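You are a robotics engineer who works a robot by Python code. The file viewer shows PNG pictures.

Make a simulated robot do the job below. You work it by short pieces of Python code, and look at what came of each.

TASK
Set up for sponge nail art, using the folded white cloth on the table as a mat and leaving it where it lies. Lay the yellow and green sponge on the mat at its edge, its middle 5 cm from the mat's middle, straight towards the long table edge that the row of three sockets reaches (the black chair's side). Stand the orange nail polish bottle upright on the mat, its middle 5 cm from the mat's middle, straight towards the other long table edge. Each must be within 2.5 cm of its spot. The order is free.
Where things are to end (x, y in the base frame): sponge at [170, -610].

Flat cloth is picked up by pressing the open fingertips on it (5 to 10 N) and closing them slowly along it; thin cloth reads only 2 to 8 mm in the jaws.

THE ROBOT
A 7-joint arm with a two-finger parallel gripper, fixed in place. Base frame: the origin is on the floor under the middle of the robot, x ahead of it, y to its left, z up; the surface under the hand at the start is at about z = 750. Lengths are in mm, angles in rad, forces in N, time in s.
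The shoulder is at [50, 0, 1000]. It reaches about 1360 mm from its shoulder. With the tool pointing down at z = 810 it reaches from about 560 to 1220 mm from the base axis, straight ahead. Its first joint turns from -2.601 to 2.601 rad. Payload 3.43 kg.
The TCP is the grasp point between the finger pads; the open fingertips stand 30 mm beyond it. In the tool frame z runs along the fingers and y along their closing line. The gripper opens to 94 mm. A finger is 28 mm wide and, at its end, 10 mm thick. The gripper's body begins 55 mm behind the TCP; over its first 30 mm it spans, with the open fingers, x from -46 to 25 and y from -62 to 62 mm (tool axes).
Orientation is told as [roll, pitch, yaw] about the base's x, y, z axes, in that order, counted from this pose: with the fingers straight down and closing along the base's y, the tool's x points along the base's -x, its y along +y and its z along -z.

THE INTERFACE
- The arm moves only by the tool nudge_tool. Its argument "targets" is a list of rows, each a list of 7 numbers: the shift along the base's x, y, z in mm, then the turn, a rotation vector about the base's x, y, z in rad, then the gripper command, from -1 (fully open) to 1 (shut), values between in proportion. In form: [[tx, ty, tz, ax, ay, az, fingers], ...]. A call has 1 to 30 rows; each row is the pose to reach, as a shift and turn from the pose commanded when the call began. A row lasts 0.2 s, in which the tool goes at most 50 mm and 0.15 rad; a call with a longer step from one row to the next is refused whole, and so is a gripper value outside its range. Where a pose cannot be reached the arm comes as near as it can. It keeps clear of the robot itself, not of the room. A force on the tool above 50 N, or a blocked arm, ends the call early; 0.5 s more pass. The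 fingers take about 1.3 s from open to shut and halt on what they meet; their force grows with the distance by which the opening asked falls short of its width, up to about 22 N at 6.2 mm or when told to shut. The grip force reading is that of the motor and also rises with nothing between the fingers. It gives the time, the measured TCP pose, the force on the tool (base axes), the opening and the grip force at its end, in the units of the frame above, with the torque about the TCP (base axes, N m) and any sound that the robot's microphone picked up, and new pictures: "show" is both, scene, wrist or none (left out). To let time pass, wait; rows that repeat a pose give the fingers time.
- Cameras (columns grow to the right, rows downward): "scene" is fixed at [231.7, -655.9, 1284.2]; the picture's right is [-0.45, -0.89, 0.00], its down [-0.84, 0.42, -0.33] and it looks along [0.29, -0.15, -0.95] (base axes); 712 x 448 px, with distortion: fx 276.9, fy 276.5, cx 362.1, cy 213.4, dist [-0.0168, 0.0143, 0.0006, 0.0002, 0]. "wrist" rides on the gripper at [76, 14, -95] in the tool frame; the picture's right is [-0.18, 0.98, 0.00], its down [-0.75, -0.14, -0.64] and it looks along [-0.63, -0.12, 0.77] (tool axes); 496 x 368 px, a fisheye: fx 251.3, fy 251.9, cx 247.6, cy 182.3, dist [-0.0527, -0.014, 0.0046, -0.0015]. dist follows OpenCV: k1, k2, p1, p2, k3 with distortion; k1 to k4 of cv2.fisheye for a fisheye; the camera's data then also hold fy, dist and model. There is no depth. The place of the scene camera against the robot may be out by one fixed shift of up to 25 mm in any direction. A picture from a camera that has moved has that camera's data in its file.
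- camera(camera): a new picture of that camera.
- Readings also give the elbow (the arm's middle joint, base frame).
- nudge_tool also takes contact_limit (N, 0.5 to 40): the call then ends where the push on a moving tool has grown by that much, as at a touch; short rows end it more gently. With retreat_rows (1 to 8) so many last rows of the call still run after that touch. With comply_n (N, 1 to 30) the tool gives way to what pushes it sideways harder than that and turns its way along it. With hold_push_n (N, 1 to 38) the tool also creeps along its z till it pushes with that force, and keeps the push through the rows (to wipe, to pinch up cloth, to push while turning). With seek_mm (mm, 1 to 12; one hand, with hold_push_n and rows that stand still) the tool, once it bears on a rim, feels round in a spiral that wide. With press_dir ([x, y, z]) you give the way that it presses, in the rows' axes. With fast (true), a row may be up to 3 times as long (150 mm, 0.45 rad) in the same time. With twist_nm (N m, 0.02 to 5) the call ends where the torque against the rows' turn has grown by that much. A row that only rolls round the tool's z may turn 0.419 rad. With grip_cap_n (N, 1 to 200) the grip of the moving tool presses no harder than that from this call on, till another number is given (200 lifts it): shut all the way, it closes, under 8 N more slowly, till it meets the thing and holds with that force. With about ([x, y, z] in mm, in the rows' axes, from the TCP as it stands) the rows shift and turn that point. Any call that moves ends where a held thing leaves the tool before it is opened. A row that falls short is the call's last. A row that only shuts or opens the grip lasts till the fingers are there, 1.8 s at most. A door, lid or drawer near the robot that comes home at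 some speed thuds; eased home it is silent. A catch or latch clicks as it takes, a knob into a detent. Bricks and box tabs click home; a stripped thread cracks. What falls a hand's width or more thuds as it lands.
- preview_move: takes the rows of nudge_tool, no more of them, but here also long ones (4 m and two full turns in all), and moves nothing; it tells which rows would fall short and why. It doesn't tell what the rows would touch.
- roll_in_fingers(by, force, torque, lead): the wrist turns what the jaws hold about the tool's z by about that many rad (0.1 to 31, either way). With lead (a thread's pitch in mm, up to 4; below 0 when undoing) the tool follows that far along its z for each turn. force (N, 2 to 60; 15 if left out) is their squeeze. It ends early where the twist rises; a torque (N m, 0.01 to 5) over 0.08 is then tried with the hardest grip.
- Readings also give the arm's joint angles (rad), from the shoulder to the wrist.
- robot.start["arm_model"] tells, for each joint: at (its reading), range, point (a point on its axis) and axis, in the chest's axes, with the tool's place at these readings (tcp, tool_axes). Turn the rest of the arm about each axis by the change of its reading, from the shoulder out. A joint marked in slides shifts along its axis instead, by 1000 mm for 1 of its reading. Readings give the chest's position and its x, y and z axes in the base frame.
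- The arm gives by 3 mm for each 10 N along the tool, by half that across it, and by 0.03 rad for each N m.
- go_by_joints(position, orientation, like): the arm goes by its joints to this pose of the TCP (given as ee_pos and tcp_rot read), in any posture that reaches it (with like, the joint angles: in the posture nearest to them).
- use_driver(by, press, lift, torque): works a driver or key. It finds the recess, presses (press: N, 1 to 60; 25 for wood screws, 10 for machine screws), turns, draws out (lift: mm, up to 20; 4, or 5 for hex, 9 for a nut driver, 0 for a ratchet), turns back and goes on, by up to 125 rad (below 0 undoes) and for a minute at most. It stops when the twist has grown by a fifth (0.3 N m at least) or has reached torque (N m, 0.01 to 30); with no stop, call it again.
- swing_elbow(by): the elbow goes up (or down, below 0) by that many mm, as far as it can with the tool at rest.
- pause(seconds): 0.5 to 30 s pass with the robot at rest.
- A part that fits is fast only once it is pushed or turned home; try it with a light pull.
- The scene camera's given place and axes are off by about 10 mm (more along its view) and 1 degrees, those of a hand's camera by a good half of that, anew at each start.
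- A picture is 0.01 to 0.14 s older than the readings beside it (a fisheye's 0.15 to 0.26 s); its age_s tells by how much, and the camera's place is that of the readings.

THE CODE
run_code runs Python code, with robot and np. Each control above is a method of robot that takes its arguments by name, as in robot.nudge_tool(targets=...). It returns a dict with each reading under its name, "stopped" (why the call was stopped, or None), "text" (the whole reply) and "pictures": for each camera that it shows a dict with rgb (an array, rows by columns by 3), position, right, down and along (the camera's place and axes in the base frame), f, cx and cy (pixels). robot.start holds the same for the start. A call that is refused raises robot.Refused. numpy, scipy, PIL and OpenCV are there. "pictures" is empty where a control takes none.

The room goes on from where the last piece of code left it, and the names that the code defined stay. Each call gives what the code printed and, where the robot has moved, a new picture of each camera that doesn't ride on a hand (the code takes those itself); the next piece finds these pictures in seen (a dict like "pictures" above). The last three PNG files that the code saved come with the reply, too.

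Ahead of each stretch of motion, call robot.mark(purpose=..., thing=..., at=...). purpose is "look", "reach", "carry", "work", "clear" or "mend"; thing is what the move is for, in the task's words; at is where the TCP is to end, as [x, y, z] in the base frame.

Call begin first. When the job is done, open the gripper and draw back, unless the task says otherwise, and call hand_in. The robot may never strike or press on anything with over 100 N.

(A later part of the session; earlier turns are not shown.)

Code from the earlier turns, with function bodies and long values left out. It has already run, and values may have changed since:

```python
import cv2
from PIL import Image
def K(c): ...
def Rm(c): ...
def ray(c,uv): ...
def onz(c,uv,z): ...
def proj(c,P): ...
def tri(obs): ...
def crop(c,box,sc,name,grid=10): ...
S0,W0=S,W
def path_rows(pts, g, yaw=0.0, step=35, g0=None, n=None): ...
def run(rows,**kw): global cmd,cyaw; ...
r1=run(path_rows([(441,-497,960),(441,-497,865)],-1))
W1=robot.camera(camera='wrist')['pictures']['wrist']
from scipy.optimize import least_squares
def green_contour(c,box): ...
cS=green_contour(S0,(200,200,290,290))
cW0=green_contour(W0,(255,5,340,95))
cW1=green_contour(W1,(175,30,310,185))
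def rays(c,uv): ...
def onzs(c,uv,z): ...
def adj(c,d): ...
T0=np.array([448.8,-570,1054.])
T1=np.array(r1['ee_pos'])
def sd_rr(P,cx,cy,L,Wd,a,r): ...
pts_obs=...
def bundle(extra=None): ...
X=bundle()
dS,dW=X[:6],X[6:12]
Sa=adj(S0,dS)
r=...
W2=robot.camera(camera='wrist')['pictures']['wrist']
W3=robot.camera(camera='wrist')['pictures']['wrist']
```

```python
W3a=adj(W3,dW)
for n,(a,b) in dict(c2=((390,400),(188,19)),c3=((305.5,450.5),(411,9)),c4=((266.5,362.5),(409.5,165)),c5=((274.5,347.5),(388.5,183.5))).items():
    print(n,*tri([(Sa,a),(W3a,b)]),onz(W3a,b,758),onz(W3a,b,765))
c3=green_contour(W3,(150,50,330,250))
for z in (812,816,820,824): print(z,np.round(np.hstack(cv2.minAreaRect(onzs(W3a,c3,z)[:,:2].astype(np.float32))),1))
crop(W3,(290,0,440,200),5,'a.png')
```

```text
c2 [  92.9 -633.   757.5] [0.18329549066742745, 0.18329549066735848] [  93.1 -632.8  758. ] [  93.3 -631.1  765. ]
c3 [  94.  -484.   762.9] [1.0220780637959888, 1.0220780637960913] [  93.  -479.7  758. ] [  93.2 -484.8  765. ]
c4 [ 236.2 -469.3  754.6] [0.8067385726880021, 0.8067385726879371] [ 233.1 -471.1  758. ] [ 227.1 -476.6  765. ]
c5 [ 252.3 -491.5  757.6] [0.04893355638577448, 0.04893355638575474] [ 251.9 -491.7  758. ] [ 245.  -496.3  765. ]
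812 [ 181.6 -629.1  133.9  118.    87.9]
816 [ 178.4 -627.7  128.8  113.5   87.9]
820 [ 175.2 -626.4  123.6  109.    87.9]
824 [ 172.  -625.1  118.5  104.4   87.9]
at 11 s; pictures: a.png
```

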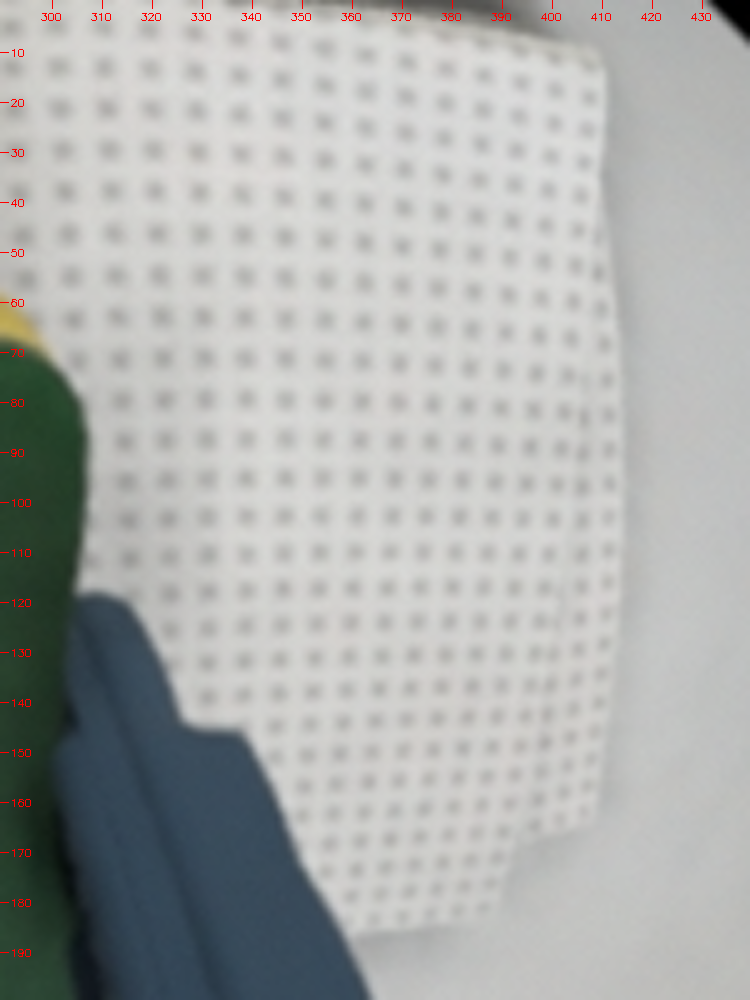

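```python
robot.mark(purpose='carry',thing='yellow and green sponge',at=[170,-608,795])
r=run([[0,0,-dz,0,0,0,1] for dz in (5,10,15,20,25,29,33)],contact_limit=3)
W4=robot.camera(camera='wrist')['pictures']['wrist']
Image.fromarray(W4['rgb']).resize((496*2,368*2),Image.LANCZOS).save('w.png')
```

```text
time_s: 12.5
ee_pos: [169.0, -608.6, 805.4]
tcp_rot: [0.001, 0.0, -0.001]
wrist_force: [-0.6, -0.3, 1.0]
torque: [-0.02, 0.0, 0.03]
finger_gap: 55.2
grasp_force: 4.8
joint angles: [1.375, 1.58, 0.061, 0.061, 0.0, -1.58, -1.374]
elbow: [155.3, -511.6, 1005.8]
joints allow a turn about the tool's z of: [4.363, -1.571]
chest position: [-0.0, -0.9, 999.7]
chest axes: [[1.0, 0.0, 0.0], [0.0, 1.0, 0.0], [0.0, 0.0, 1.0]]
stopped in row 6: the force on the tool changed by as much as was asked; the commanded pose now lies on the row's line, as far along as the tool got
at 12 s; pictures: scene, w.png
```

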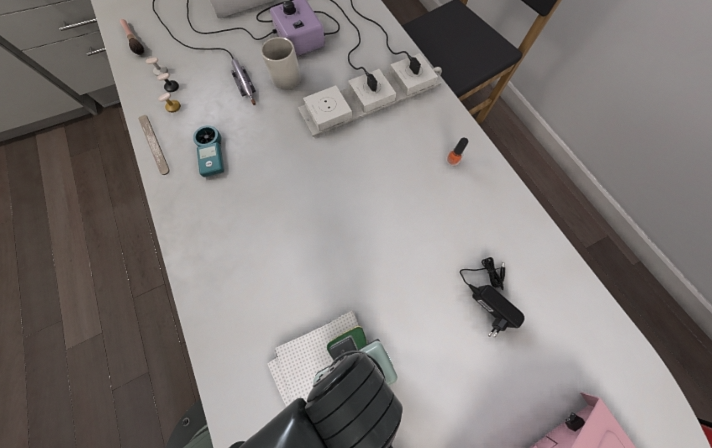

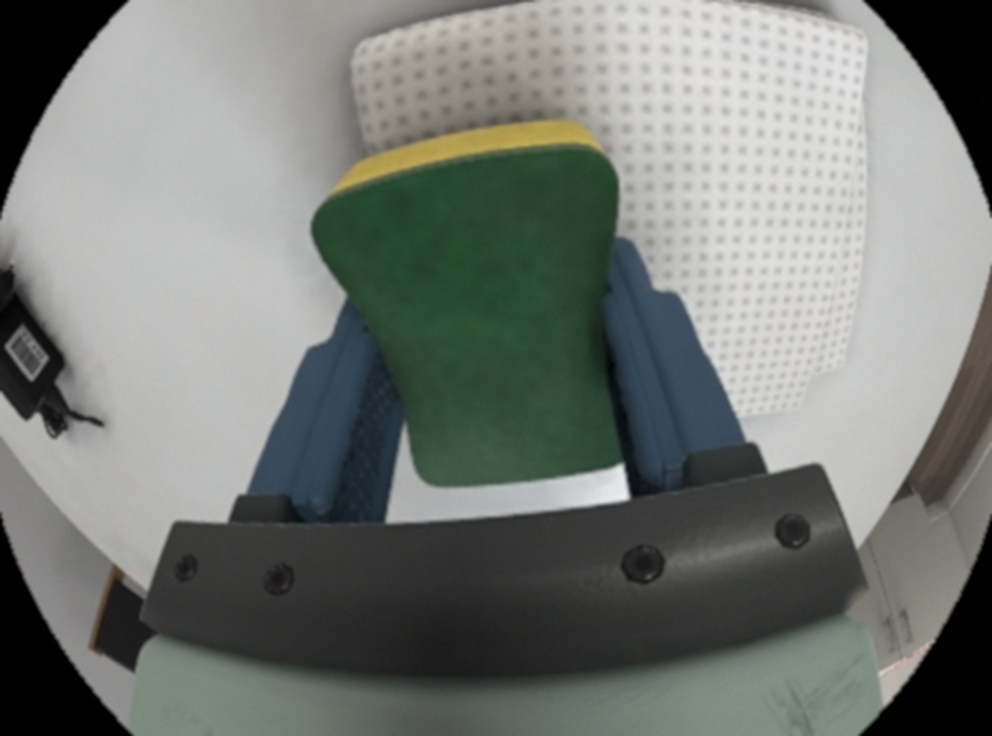

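```python
W4a=adj(W4,dW)
def ortho(c,z,x0=80,x1=265,y0=-650,y1=-460,res=0.25):
    xs=np.arange(x0,x1,res); ys=np.arange(y0,y1,res)
    YY,XX=np.meshgrid(ys,xs)
    ZZ=z(XX,YY) if callable(z) else np.full_like(XX,z)
    uv=proj(c,np.stack([XX,YY,ZZ],-1).reshape(-1,3)).reshape(len(xs),len(ys),2).astype(np.float32)
    return cv2.remap(c['rgb'],uv[...,0],uv[...,1],cv2.INTER_CUBIC)
def enh(im): 
    g=im.astype(float).mean(2); return np.clip((g-130)*2.4,0,255).astype(np.uint8)
Image.fromarray(np.hstack([enh(ortho(Sa,768)),enh(ortho(W3a,768))])).save('a.png')
Image.fromarray(np.dstack([enh(ortho(Sa,768)),enh(ortho(W3a,768)),enh(ortho(W4a,768))])).save('b.png')
```

```text
at 12 s; pictures: a.png, b.png
```

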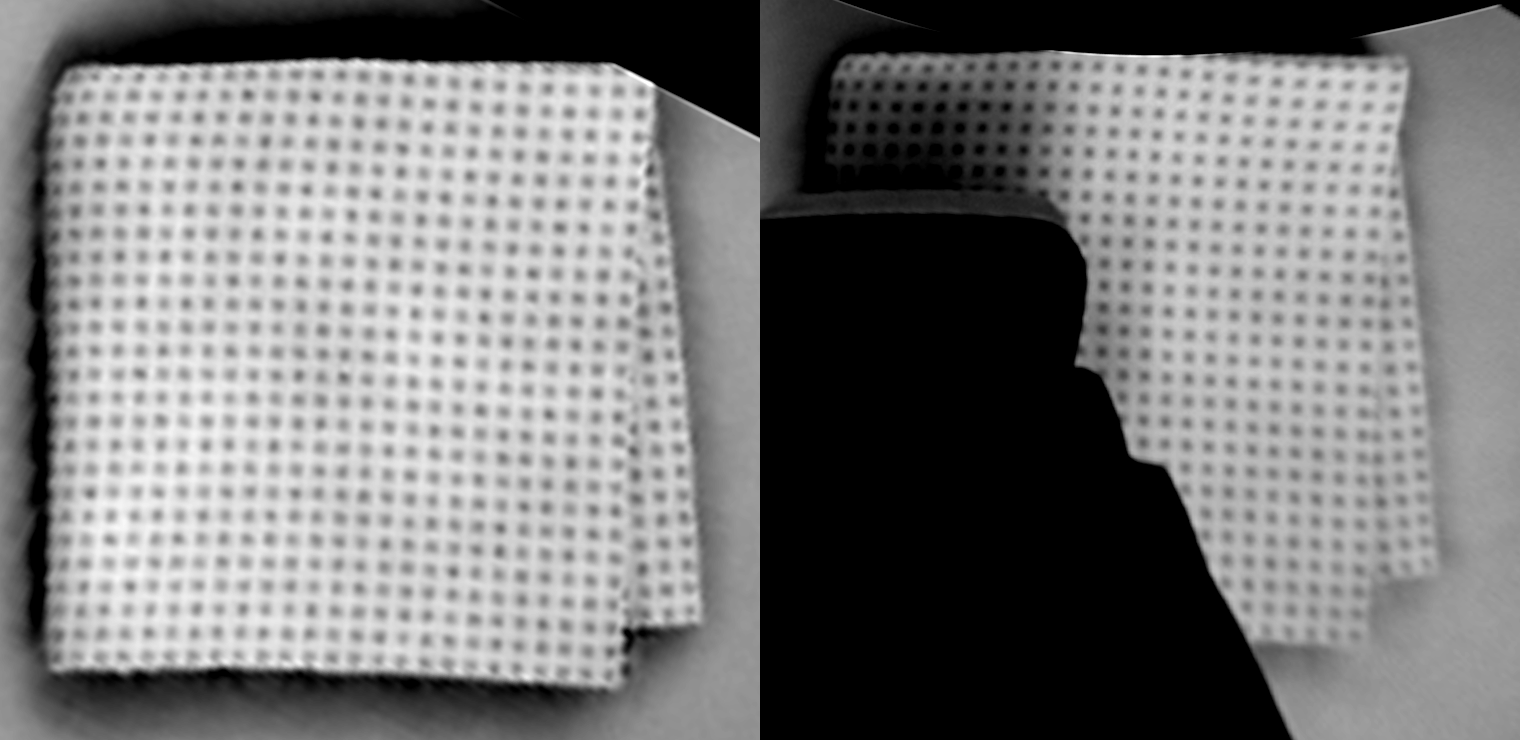

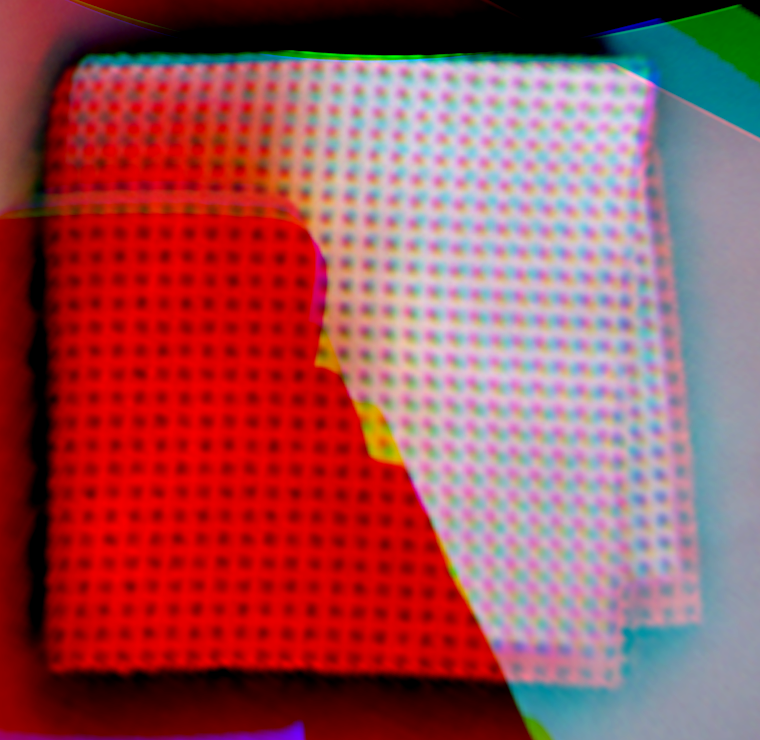

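```python
cmd=np.array([170,-608,805.4])
robot.mark(purpose='clear',thing='yellow and green sponge',at=[170,-608,860])
r=run([[0,0,0,0,0,0,-0.75]])
r=run([[0,0,dz,0,0,0,-0.75] for dz in (8,26,46,55)])
W5=robot.camera(camera='wrist')['pictures']['wrist']
robot.mark(purpose='reach',thing='orange nail polish bottle',at=[431,-978,820])
r6=run(path_rows([(190,-636,915),(410,-950,930),(431,-978,885)],-0.1,g0=-0.75,step=46))
W6=robot.camera(camera='wrist')['pictures']['wrist']
Image.fromarray(W5['rgb']).resize((496*2,368*2),Image.LANCZOS).save('w5.png')
Image.fromarray(W6['rgb']).resize((496*2,368*2),Image.LANCZOS).save('w6.png')
```

```text
time_s: 13.4
ee_pos: [169.0, -608.6, 805.3]
tcp_rot: [0.001, 0.0, -0.001]
wrist_force: [0.2, -0.1, 0.0]
mean force: [0.25, -0.17, 0.22]
torque: [0.0, 0.02, 0.0]
finger_gap: 82.4
grasp_force: 0.1
joint angles: [1.375, 1.58, 0.061, 0.061, 0.0, -1.58, -1.374]
elbow: [155.3, -511.6, 1005.8]
joints allow a turn about the tool's z of: [4.363, -1.571]
chest position: [-0.0, -0.9, 999.7]
chest axes: [[1.0, 0.0, 0.0], [0.0, 1.0, 0.0], [0.0, 0.0, 1.0]]
time_s: 14.7
ee_pos: [170.1, -608.2, 861.8]
tcp_rot: [0.001, 0.0, -0.001]
wrist_force: [0.6, -0.1, 0.2]
torque: [0.0, -0.01, -0.01]
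finger_gap: 82.4
grasp_force: 0.1
joint angles: [1.377, 1.669, 0.061, 0.061, 0.0, -1.669, -1.374]
elbow: [152.2, -513.5, 1052.8]
joints allow a turn about the tool's z of: [4.363, -1.571]
chest position: [-0.0, -0.9, 999.7]
chest axes: [[1.0, 0.0, 0.0], [0.0, 1.0, 0.0], [0.0, 0.0, 1.0]]
time_s: 18.2
ee_pos: [430.2, -980.3, 885.7]
tcp_rot: [0.0, 0.001, -0.003]
wrist_force: [-0.5, 0.0, 1.0]
torque: [-0.03, -0.02, -0.01]
finger_gap: 52.3
grasp_force: 0.0
joint angles: [1.201, 1.651, 0.278, 0.278, -0.002, -1.651, -1.199]
elbow: [397.0, -887.2, 1077.6]
joints allow a turn about the tool's z of: [4.189, -1.745]
chest position: [-0.0, -0.9, 999.7]
chest axes: [[1.0, 0.0, 0.0], [0.0, 1.0, 0.0], [0.0, 0.0, 1.0]]
at 18 s; pictures: scene, w5.png, w6.png
```

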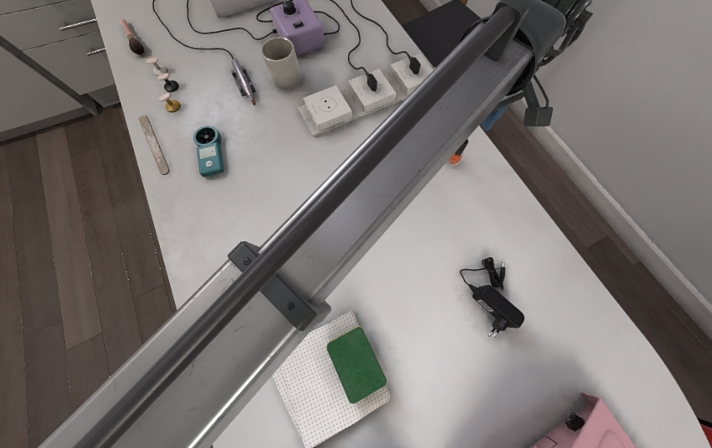

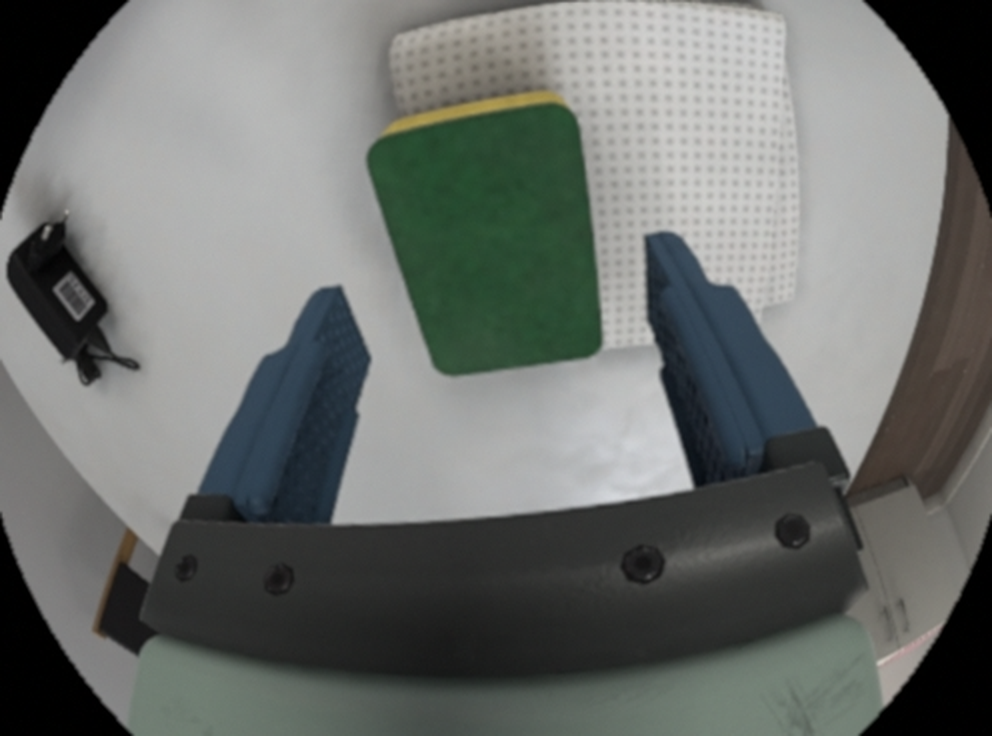

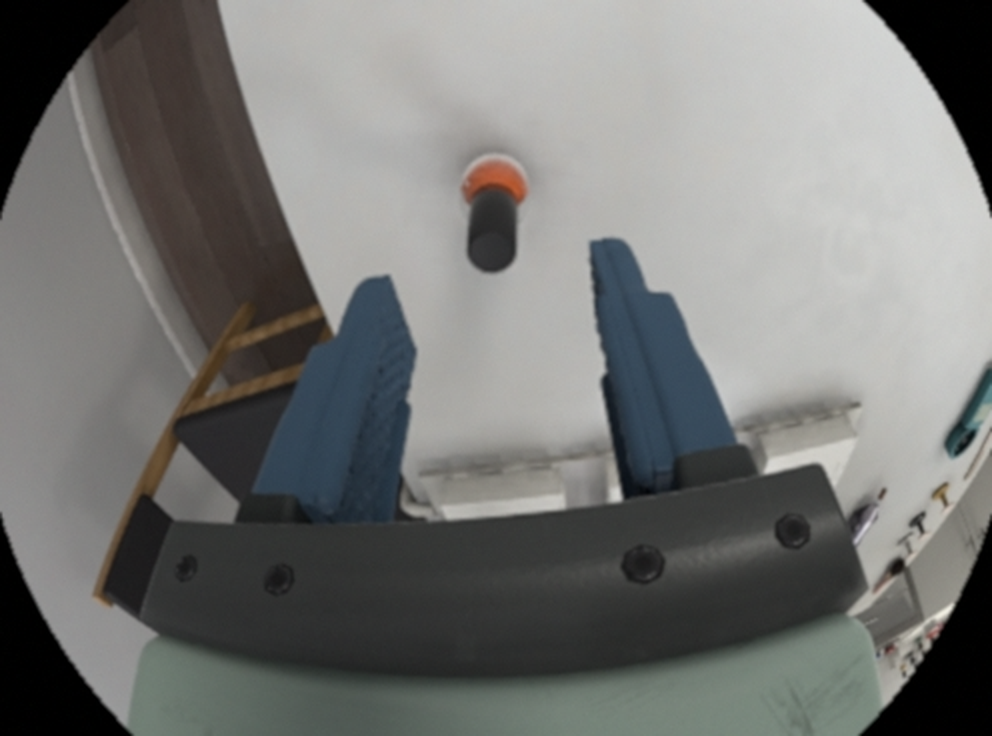

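```python
W5a=adj(W5,dW);W6a=adj(W6,dW);W0a=adj(W0,dW)
S6=seen['scene']; S6a=adj(S6,dS)
crop(W6,(215,65,280,145),11,'a.png')
print('top',*tri([(Sa,(463.7,140.7)),(W0a,(41.5,128.3)),(W6a,(245.5,125.3))]))
print('body',*tri([(Sa,(454,157)),(W0a,(57.7,114)),(W6a,(247,93))]))
print(onz(W6a,(247,76.5),750),onz(W6a,(230.5,94),768),onz(W6a,(264,94),768),onz(W6a,(233.5,124),828),onz(W6a,(258,124),828))
a=green_contour(S6,(315,318,395,410)); b=green_contour(W5,(178,40,310,195))
for z in (794,798,802):
    for c,ct in ((S6a,a),(W5a,b)): print(z,np.round(np.hstack(cv2.minAreaRect(onzs(c,ct,z)[:,:2].astype(np.float32))),1))
# dots
from scipy import ndimage as ndi
from scipy.spatial import cKDTree
def dots(c,z):
    g=ortho(c,z).astype(float).mean(2)
    d=ndi.gaussian_filter(g,9)-ndi.gaussian_filter(g,3)
    m=(d==ndi.maximum_filter(d,13))&(d>3)&(ndi.minimum_filter(g,15)>100)
    I,J=np.nonzero(m); return np.c_[80+I*.25,-650+J*.25,np.full(len(I),z)]
def lattice(D,seed):
    t=cKDTree(D[:,:2]); i0=t.query(seed)[1]; L={(0,0):i0}; q=[(0,0)]; used={i0}
    while q:
        k=q.pop(0)
        for e in ((1,0),(-1,0),(0,1),(0,-1)):
            k2=(k[0]+e[0],k[1]+e[1])
            if k2 in L: continue
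            d,i=t.query(D[L[k],:2]+5.8*np.array(e))
            if d<1.0 and i not in used: L[k2]=i;used.add(i);q.append(k2)
    return {k:D[i] for k,i in L.items()}
cams={'S':Sa,'3':W3a,'4':W4a,'5':W5a}
Ds={k:dots(c,757.5) for k,c in cams.items()}
seed=Ds['S'][cKDTree(Ds['S'][:,:2]).query([238,-506])[1],:2]; print(seed)
Ls={k:lattice(Ds[k],seed) for k in cams}
for k in Ls: print(k,len(Ls[k]),Ls[k][(0,0)],np.min(list(Ls[k]),0),np.max(list(Ls[k]),0))
Image.fromarray(np.dstack([enh(ortho(Sa,757.5)),enh(ortho(W3a,757.5)),enh(ortho(W5a,757.5))])).save('b.png')
```

```text
top [ 433.1 -980.4  820.9] [0.847837108280238, 0.6170969289048637, 0.4932969950727251]
body [ 432.6 -980.5  759.2] [0.5918817342323004, 0.7150250295263999, 0.9628551487057789]
[ 418.6 -978.3  750. ] [ 426.8 -993.8  768. ] [ 432.  -965.8  768. ] [ 427.4 -987.4  828. ] [ 430.2 -972.   828. ]
794 [ 171.7 -609.9   95.9   66.3    0.4]
794 [ 174.9 -610.2  100.5   68.4    0.3]
798 [ 172.3 -610.2   95.2   65.7    0.4]
798 [ 172.9 -609.8   97.9   66.6    0.3]
802 [ 172.8 -610.5   94.4   65.2    0.4]
802 [ 170.9 -609.3   95.2   64.8    0.3]
[ 236.2 -506. ]
S 663 [ 236.2 -506.   757.5] [-23 -23] [3 2]
3 409 [ 236.2 -505.8  757.5] [-24 -22] [2 5]
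4 385 [ 234.5 -503.   757.5] [-23 -22] [4 6]
5 385 [ 227.5 -496.2  757.5] [-22 -24] [5 5]
at 18 s; pictures: a.png, b.png
```

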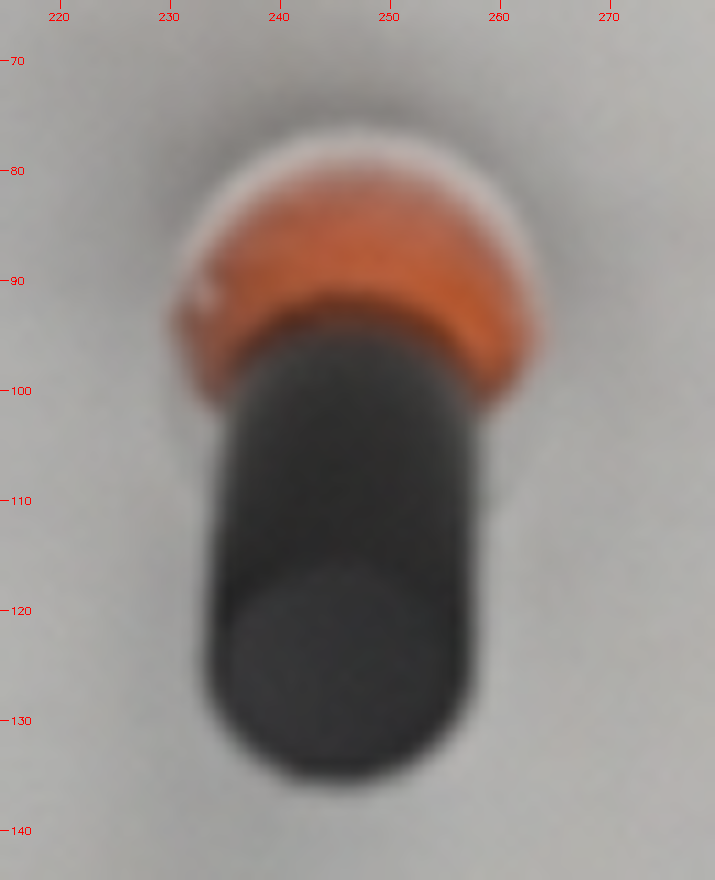

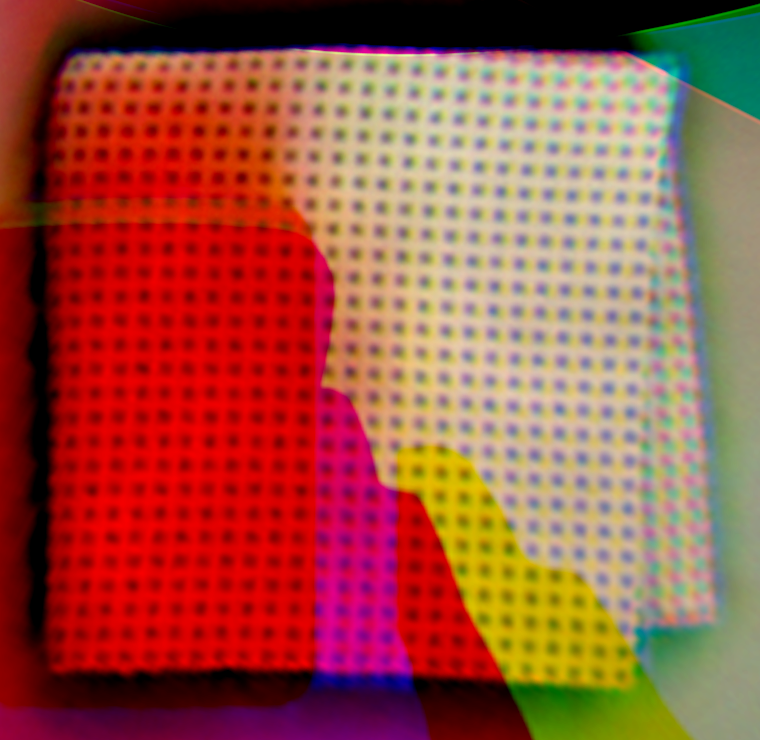

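```python
PP={}
for k in Ls['S']:
    if k in Ls['3']:
        P,e=tri([(Sa,proj(Sa,Ls['S'][k])[0]),(W3a,proj(W3a,Ls['3'][k])[0])]); PP[k]=np.r_[P,e[0]]
print('      '+' '.join('%6.0f'%(-506+5.8*j) for j in range(-22,3,2)))
for i in range(-23,3,2):
    print('%5.0f '%(236+5.9*i)+' '.join('%6.1f'%PP[(i,j)][2] if (i,j) in PP else '     .' for j in range(-22,3,2)))
A=np.array(list(PP.values())); print(A[:,3].mean())
m=np.linalg.norm(A[:,:2]-[170,-512],axis=1)<20
co=np.linalg.lstsq(np.c_[A[m,:2]-[170,-512],np.ones(m.sum())],A[m,2],rcond=None)[0]; print(np.round(co,3).tolist())
# table height from the near edge seen by several cameras
def edge_pts(c,rows_,x0,x1,sign):
    g=ndi.gaussian_filter(c['rgb'].astype(float).mean(2),0.8); out=[]
    for v in rows_:
        d=sign*np.diff(g[v,x0:x1]); i=np.argmax(d); w=d[max(i-2,0):i+3]; out.append((x0+max(i-2,0)+.5+(w*np.arange(len(w))).sum()/w.sum(),v))
    return np.array(out)
E={'S':(Sa,edge_pts(Sa,range(220,390,20),140,210,1)),'W0':(W0a,edge_pts(W0a,range(10,130,20),360,395,-1)),'W1':(adj(W1,dW),edge_pts(W1,range(10,150,20),385,415,-1)),'W2':(adj(W2,dW),edge_pts(W2,range(50,200,20),420,470,-1)),'W3':(W3a,edge_pts(W3,range(110,220,20),440,492,-1))}
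for z in (740,745,750,755): print(z,{k:round(onzs(c,p,z)[:,1].mean(),1) for k,(c,p) in E.items()})
```

```text
-634   -622   -610   -599   -587   -576   -564   -552   -541   -529   -518   -506   -494
  100      .      .  758.6  759.0  758.8  760.4  760.9  760.4  760.7  762.2  763.0  763.2  763.8
  112  758.0  759.0  759.4  759.7  759.3  759.1  758.2  758.0  758.5  759.2  760.2  760.7  760.7
  124  757.8  758.8  758.9  757.7  757.6  757.5  757.5  757.2  757.1  757.8  757.3  758.4  758.9
  136      .      .  753.1  753.9  755.3  756.9  757.5  757.4  757.4  756.7  756.7  757.7  757.7
  148      .      .      .      .      .      .  757.0  756.9  756.9  757.4  756.5  757.3  758.1
  159      .      .      .      .      .      .  756.6  757.0  757.0  757.0  756.8  757.4  757.9
  171      .      .      .      .      .      .  756.6  756.6  757.0  757.0  756.7  757.0  757.4
  183      .      .      .      .      .      .      .  757.1  756.8  756.7  756.6  757.0  758.0
  195      .      .      .      .      .      .      .  756.7  756.8  756.8  756.8  756.8  757.5
  206      .      .      .      .      .      .      .      .  756.8  756.8  756.8  757.1  757.9
  218      .      .      .      .      .      .      .      .      .  756.9  756.9  757.2  757.2
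  230      .      .      .      .      .      .      .      .      .  757.2  757.2  757.5  757.8
  242      .      .      .      .      .      .      .      .      .      .  757.5  757.6  757.6
0.09335258202948059
[-0.006, 0.02, 756.98]
740 {'S': np.float64(-346.0), 'W0': np.float64(-345.0), 'W1': np.float64(-346.2), 'W2': np.float64(-341.8), 'W3': np.float64(-341.1)}
745 {'S': np.float64(-348.8), 'W0': np.float64(-347.6), 'W1': np.float64(-349.5), 'W2': np.float64(-347.3), 'W3': np.float64(-348.3)}
750 {'S': np.float64(-351.5), 'W0': np.float64(-350.2), 'W1': np.float64(-352.7), 'W2': np.float64(-352.8), 'W3': np.float64(-355.5)}
755 {'S': np.float64(-354.3), 'W0': np.float64(-352.8), 'W1': np.float64(-356.0), 'W2': np.float64(-358.2), 'W3': np.float64(-362.7)}
at 18 s; pictures: none, as the robot has not moved
```

```python
robot.mark(purpose='reach',thing='orange nail polish bottle',at=[433,-980,817])
r=run(path_rows([(433,-979.3,860),(433,-979.3,818)],-0.1,step=22))
W7=robot.camera(camera='wrist')['pictures']['wrist']
if not r['stopped']:
    r8=run([[0,0,0,0,0,0,1]],grip_cap_n=12)
W8=robot.camera(camera='wrist')['pictures']['wrist']
Image.fromarray(W7['rgb']).resize((496*2,368*2),Image.LANCZOS).save('w7.png')
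Image.fromarray(W8['rgb']).resize((496*2,368*2),Image.LANCZOS).save('w8.png')
```

```text
time_s: 19.6
ee_pos: [431.9, -980.6, 817.9]
tcp_rot: [-0.002, 0.001, -0.003]
wrist_force: [0.4, 0.7, 0.0]
torque: [0.01, 0.02, 0.01]
finger_gap: 52.3
grasp_force: 0.1
joint angles: [1.199, 1.588, 0.276, 0.276, -0.002, -1.587, -1.197]
elbow: [395.3, -885.9, 1018.2]
joints allow a turn about the tool's z of: [4.189, -1.745]
chest position: [-0.0, -0.9, 999.7]
chest axes: [[1.0, 0.0, 0.0], [0.0, 1.0, 0.0], [0.0, 0.0, 1.0]]
time_s: 21.8
ee_pos: [431.7, -980.7, 817.8]
tcp_rot: [-0.002, 0.001, -0.003]
wrist_force: [0.2, 0.3, 0.6]
mean force: [-0.11, 0.07, 0.1]
torque: [-0.01, 0.02, 0.0]
finger_gap: 17.9
grasp_force: 10.2
joint angles: [1.199, 1.588, 0.276, 0.276, -0.002, -1.587, -1.197]
elbow: [398.4, -887.2, 1015.2]
joints allow a turn about the tool's z of: [4.189, -1.745]
chest position: [-0.0, -0.9, 999.7]
chest axes: [[1.0, 0.0, 0.0], [0.0, 1.0, 0.0], [0.0, 0.0, 1.0]]
at 22 s; pictures: scene, w7.png, w8.png
```

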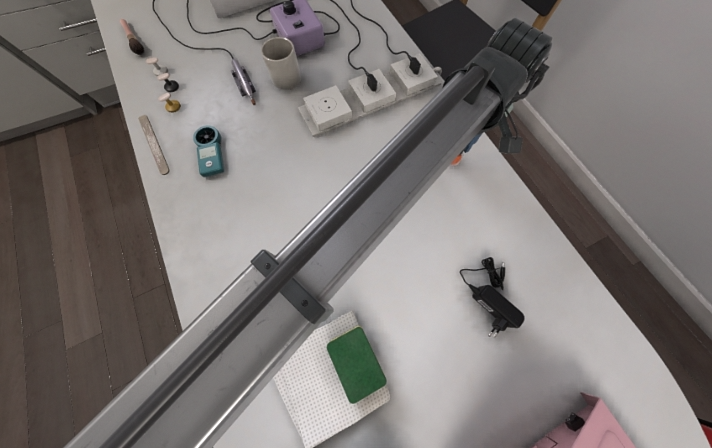

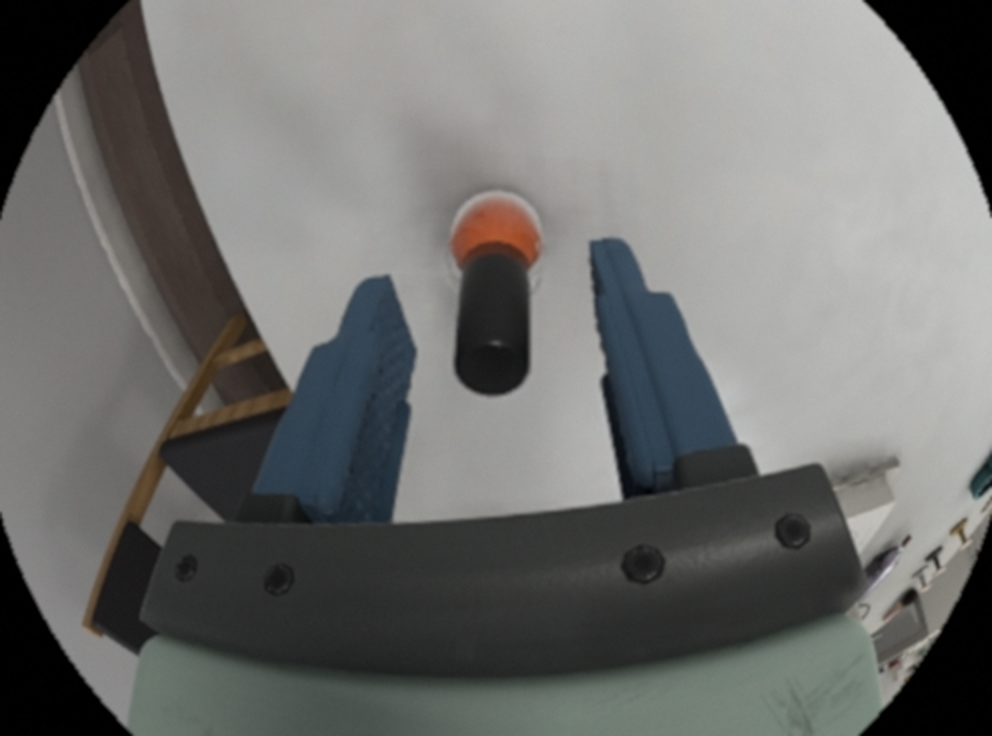

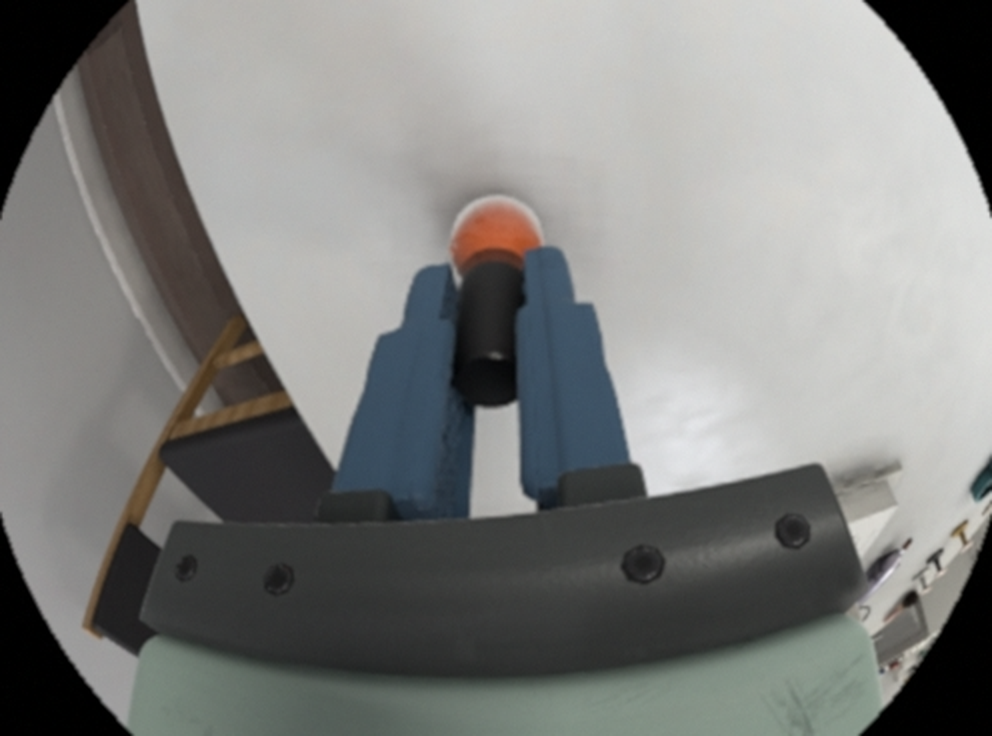

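```python
rows=path_rows([(433,-979,960),(290,-640,925),(171,-510,935),(171,-510,856)],1,step=44)
print(np.array(rows)[:,:3]+cmd)
print(robot.preview_move(targets=rows)['text'])
robot.mark(purpose='carry',thing='orange nail polish bottle',at=[171,-510,828])
r9=run(rows)
import time; time.sleep(0.4)
W9=robot.camera(camera='wrist')['pictures']['wrist']
Image.fromarray(W9['rgb']).resize((496*2,368*2),Image.LANCZOS).save('w9.png')
```

```text
[[ 433.  -979.2  822. ]
 [ 432.3 -977.6  833.4]
 [ 429.6 -971.4  850.3]
 [ 423.5 -957.4  868.8]
 [ 413.6 -935.3  885.3]
 [ 400.6 -907.2  898.5]
 [ 385.3 -874.9  908.5]
 [ 368.  -839.5  915.8]
 [ 349.3 -802.3  920.8]
 [ 329.4 -764.2  923.9]
 [ 308.8 -725.8  925.2]
 [ 287.8 -688.2  924.9]
 [ 266.8 -651.9  923.2]
 [ 246.1 -617.8  919.9]
 [ 226.4 -586.7  914.9]
 [ 208.1 -559.3  908. ]
 [ 192.  -536.7  898.5]
 [ 179.7 -520.5  885.8]
 [ 172.9 -512.2  871.2]
 [ 171.1 -510.1  860. ]
 [ 171.  -510.   856. ]]
every row is in reach
time_s: 26.4
ee_pos: [171.6, -509.8, 855.7]
tcp_rot: [-0.002, 0.001, -0.003]
wrist_force: [0.7, -0.6, -1.1]
torque: [0.0, 0.01, 0.01]
finger_gap: 17.9
grasp_force: 10.4
joint angles: [1.337, 1.676, 0.014, 0.014, -0.002, -1.674, -1.335]
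elbow: [147.8, -414.2, 1042.7]
joints allow a turn about the tool's z of: [4.189, -1.571]
chest position: [-0.0, -0.9, 999.7]
chest axes: [[1.0, 0.0, 0.0], [0.0, 1.0, 0.0], [0.0, 0.0, 1.0]]
at 26 s; pictures: scene, w9.png
```

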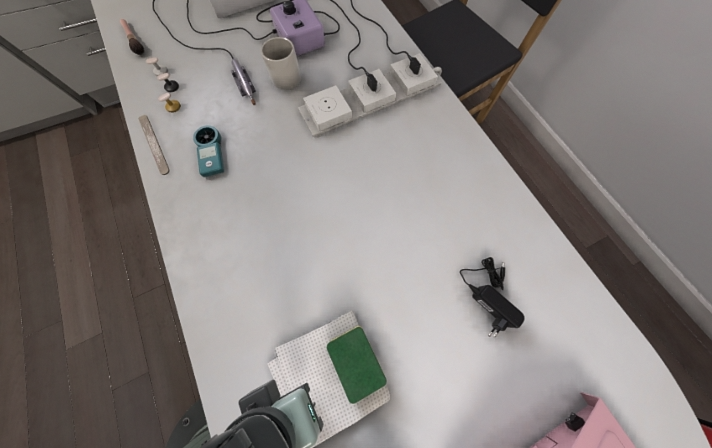

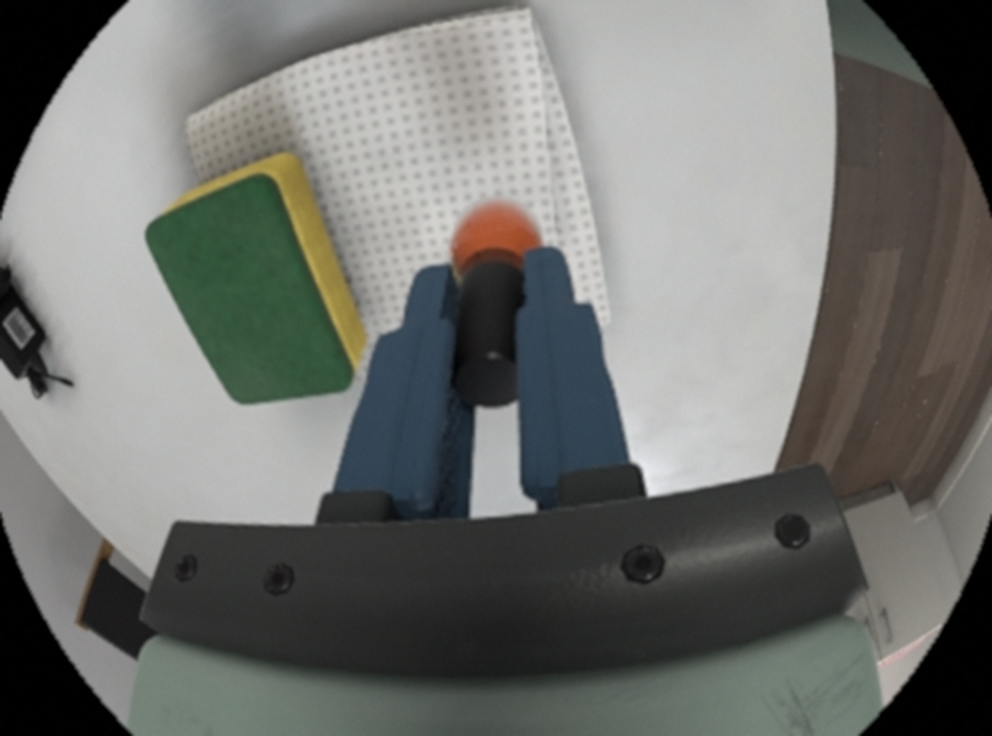

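```python
robot.mark(purpose='carry',thing='orange nail polish bottle',at=[171,-511,830])
r10=run([[0,-min(1.5,dz*0.15),-dz,0,0,0,1] for dz in (4,8,12,14.5,17,19,21,23,25,27,29,31)],contact_limit=2.5)
W10=robot.camera(camera='wrist')['pictures']['wrist']
Image.fromarray(W10['rgb']).resize((496*2,368*2),Image.LANCZOS).save('w10.png')
```

```text
time_s: 28.3
ee_pos: [170.6, -513.1, 837.5]
tcp_rot: [-0.002, 0.001, -0.003]
wrist_force: [-0.6, -0.5, 0.8]
torque: [-0.01, -0.01, 0.01]
finger_gap: 17.9
grasp_force: 10.9
joint angles: [1.337, 1.642, 0.014, 0.014, -0.002, -1.641, -1.335]
elbow: [150.5, -414.1, 1031.0]
joints allow a turn about the tool's z of: [4.189, -1.571]
chest position: [-0.0, -0.9, 999.7]
chest axes: [[1.0, 0.0, 0.0], [0.0, 1.0, 0.0], [0.0, 0.0, 1.0]]
stopped in row 7: the force on the tool changed by as much as was asked; the commanded pose now lies on the row's line, as far along as the tool got
at 28 s; pictures: scene, w10.png
```

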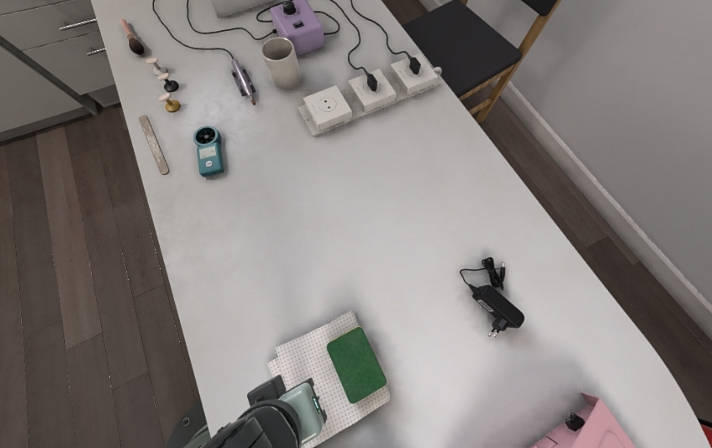

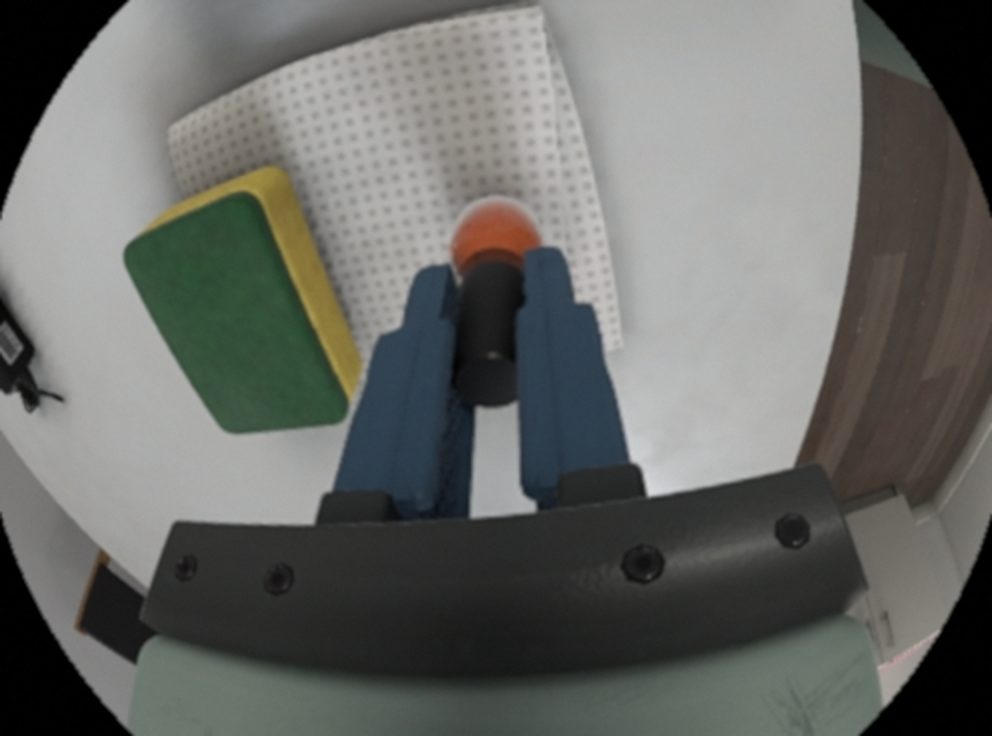

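```python
p=robot.pause(seconds=0.8); print(p['text'])
W9a=adj(W9,dW);W10a=adj(W10,dW)
Image.fromarray(np.hstack([np.dstack([enh(ortho(Sa,z)),enh(ortho(W9a,z)),enh(ortho(W10a,z))]) for z in (757,768)])).save('b.png')
crop(W10,(190,60,320,170),7,'a.png')
```

```text
time_s: 29.1
ee_pos: [170.6, -513.1, 837.5]
tcp_rot: [-0.002, 0.001, -0.003]
wrist_force: [-0.2, -0.5, 0.5]
mean force: [0.2, 0.41, 0.28]
torque: [-0.04, -0.02, -0.01]
finger_gap: 17.9
grasp_force: 10.7
joint angles: [1.337, 1.642, 0.014, 0.014, -0.002, -1.641, -1.335]
elbow: [150.5, -414.1, 1031.0]
chest position: [-0.0, -0.9, 999.7]
chest axes: [[1.0, 0.0, 0.0], [0.0, 1.0, 0.0], [0.0, 0.0, 1.0]]
at 29 s; pictures: scene, b.png, a.png
```

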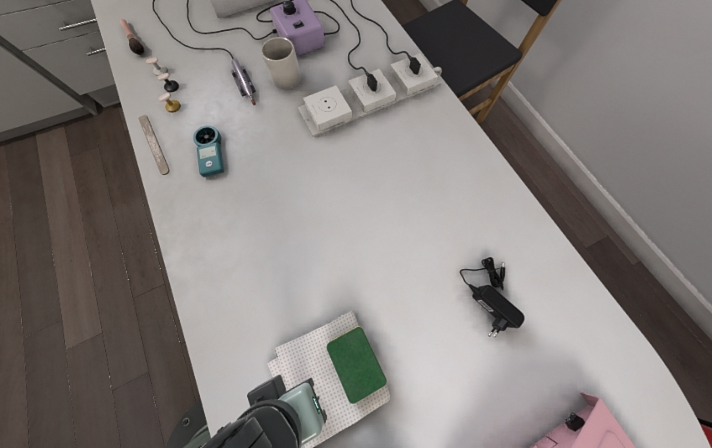

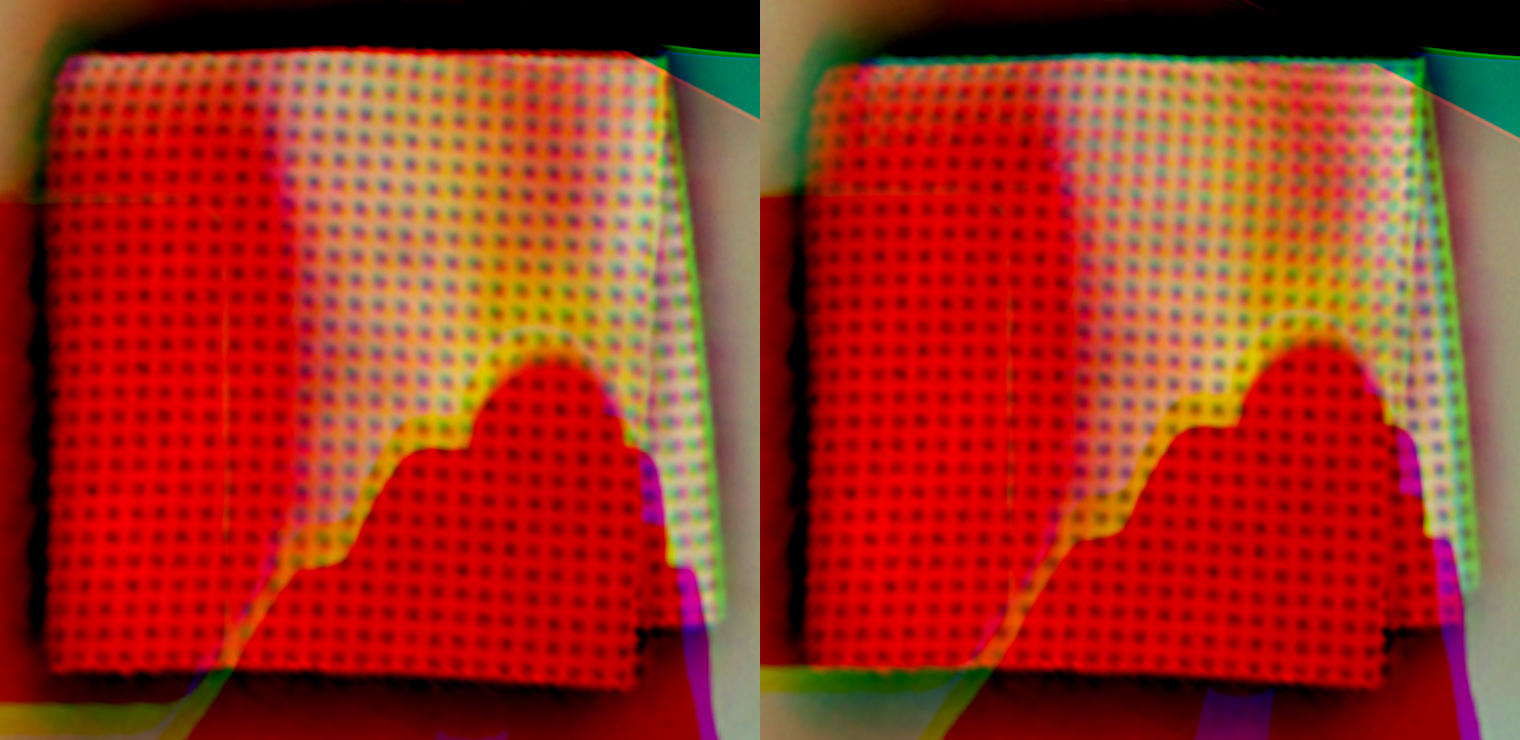

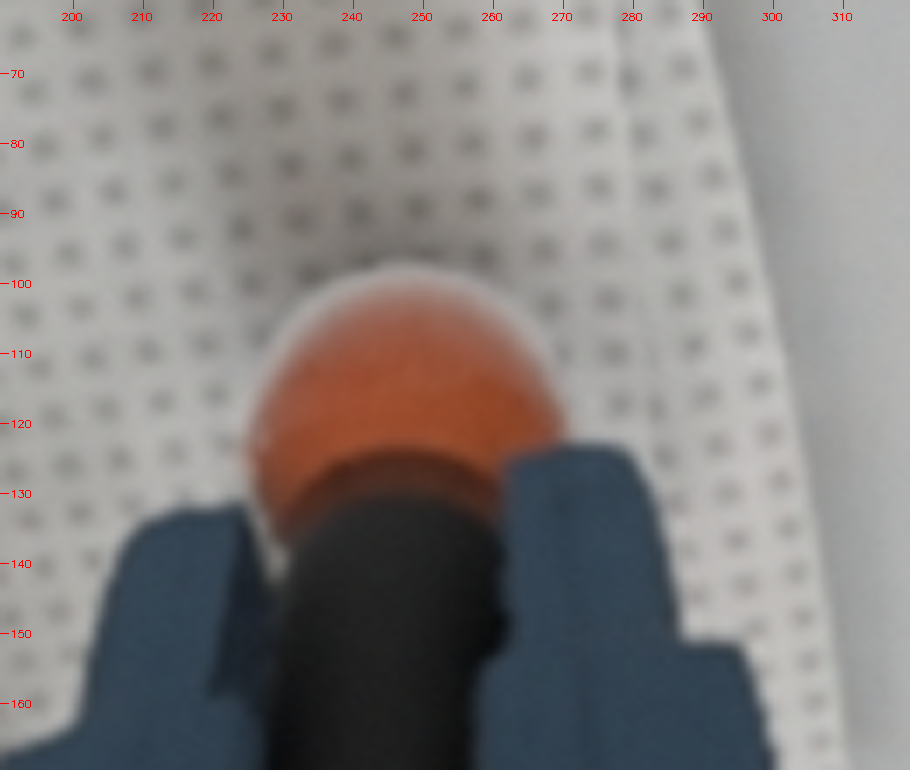

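```python
r11=run([[0,0,-0.7,0,0,0,1],[0,0,-1.3,0,0,0,1],[0,0,-1.3,0,0,0,1],[0,0,-1.3,0,0,0,1]])
W11=robot.camera(camera='wrist')['pictures']['wrist']
crop(W11,(190,60,320,170),7,'a.png')
```

```text
time_s: 30.0
ee_pos: [170.6, -513.0, 837.4]
tcp_rot: [-0.002, 0.001, -0.003]
wrist_force: [0.5, 0.1, 3.4]
mean force: [-0.22, 0.35, 2.8]
torque: [-0.04, 0.0, -0.01]
finger_gap: 17.9
grasp_force: 10.5
joint angles: [1.337, 1.642, 0.014, 0.014, -0.002, -1.641, -1.335]
elbow: [147.6, -413.5, 1031.8]
joints allow a turn about the tool's z of: [4.189, -1.571]
chest position: [-0.0, -0.9, 999.7]
chest axes: [[1.0, 0.0, 0.0], [0.0, 1.0, 0.0], [0.0, 0.0, 1.0]]
at 30 s; pictures: scene, a.png
```

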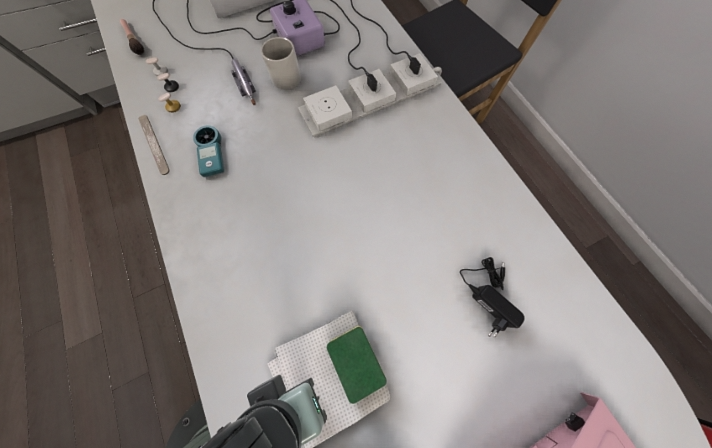

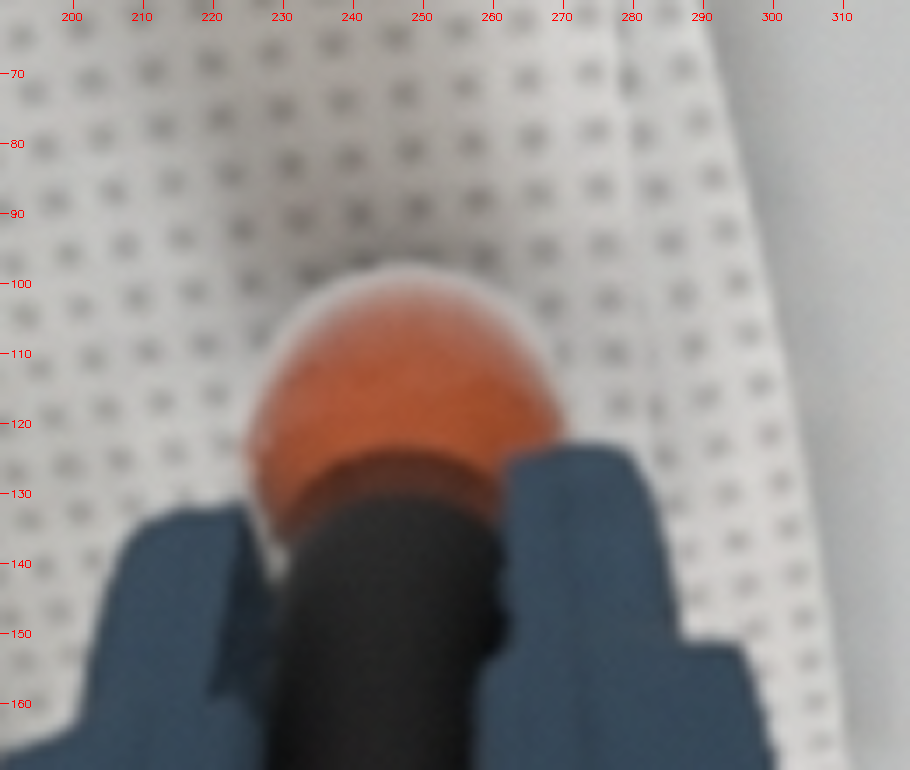

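```python
robot.mark(purpose='clear',thing='orange nail polish bottle',at=[300,-500,980])
r12=run([[0,0,0,0,0,0,-0.4]])
W12=robot.camera(camera='wrist')['pictures']['wrist']
Image.fromarray(W12['rgb']).resize((496*2,368*2),Image.LANCZOS).save('w12.png')
```

```text
time_s: 31.2
ee_pos: [171.1, -512.3, 837.1]
tcp_rot: [-0.002, 0.001, -0.003]
wrist_force: [-0.2, -0.2, -0.5]
mean force: [0.03, 0.02, 0.82]
torque: [0.02, 0.03, 0.03]
finger_gap: 65.1
grasp_force: 0.0
joint angles: [1.337, 1.641, 0.014, 0.014, -0.003, -1.639, -1.335]
elbow: [147.6, -413.5, 1031.8]
joints allow a turn about the tool's z of: [4.189, -1.571]
chest position: [-0.0, -0.9, 999.7]
chest axes: [[1.0, 0.0, 0.0], [0.0, 1.0, 0.0], [0.0, 0.0, 1.0]]
at 31 s; pictures: scene, w12.png
```

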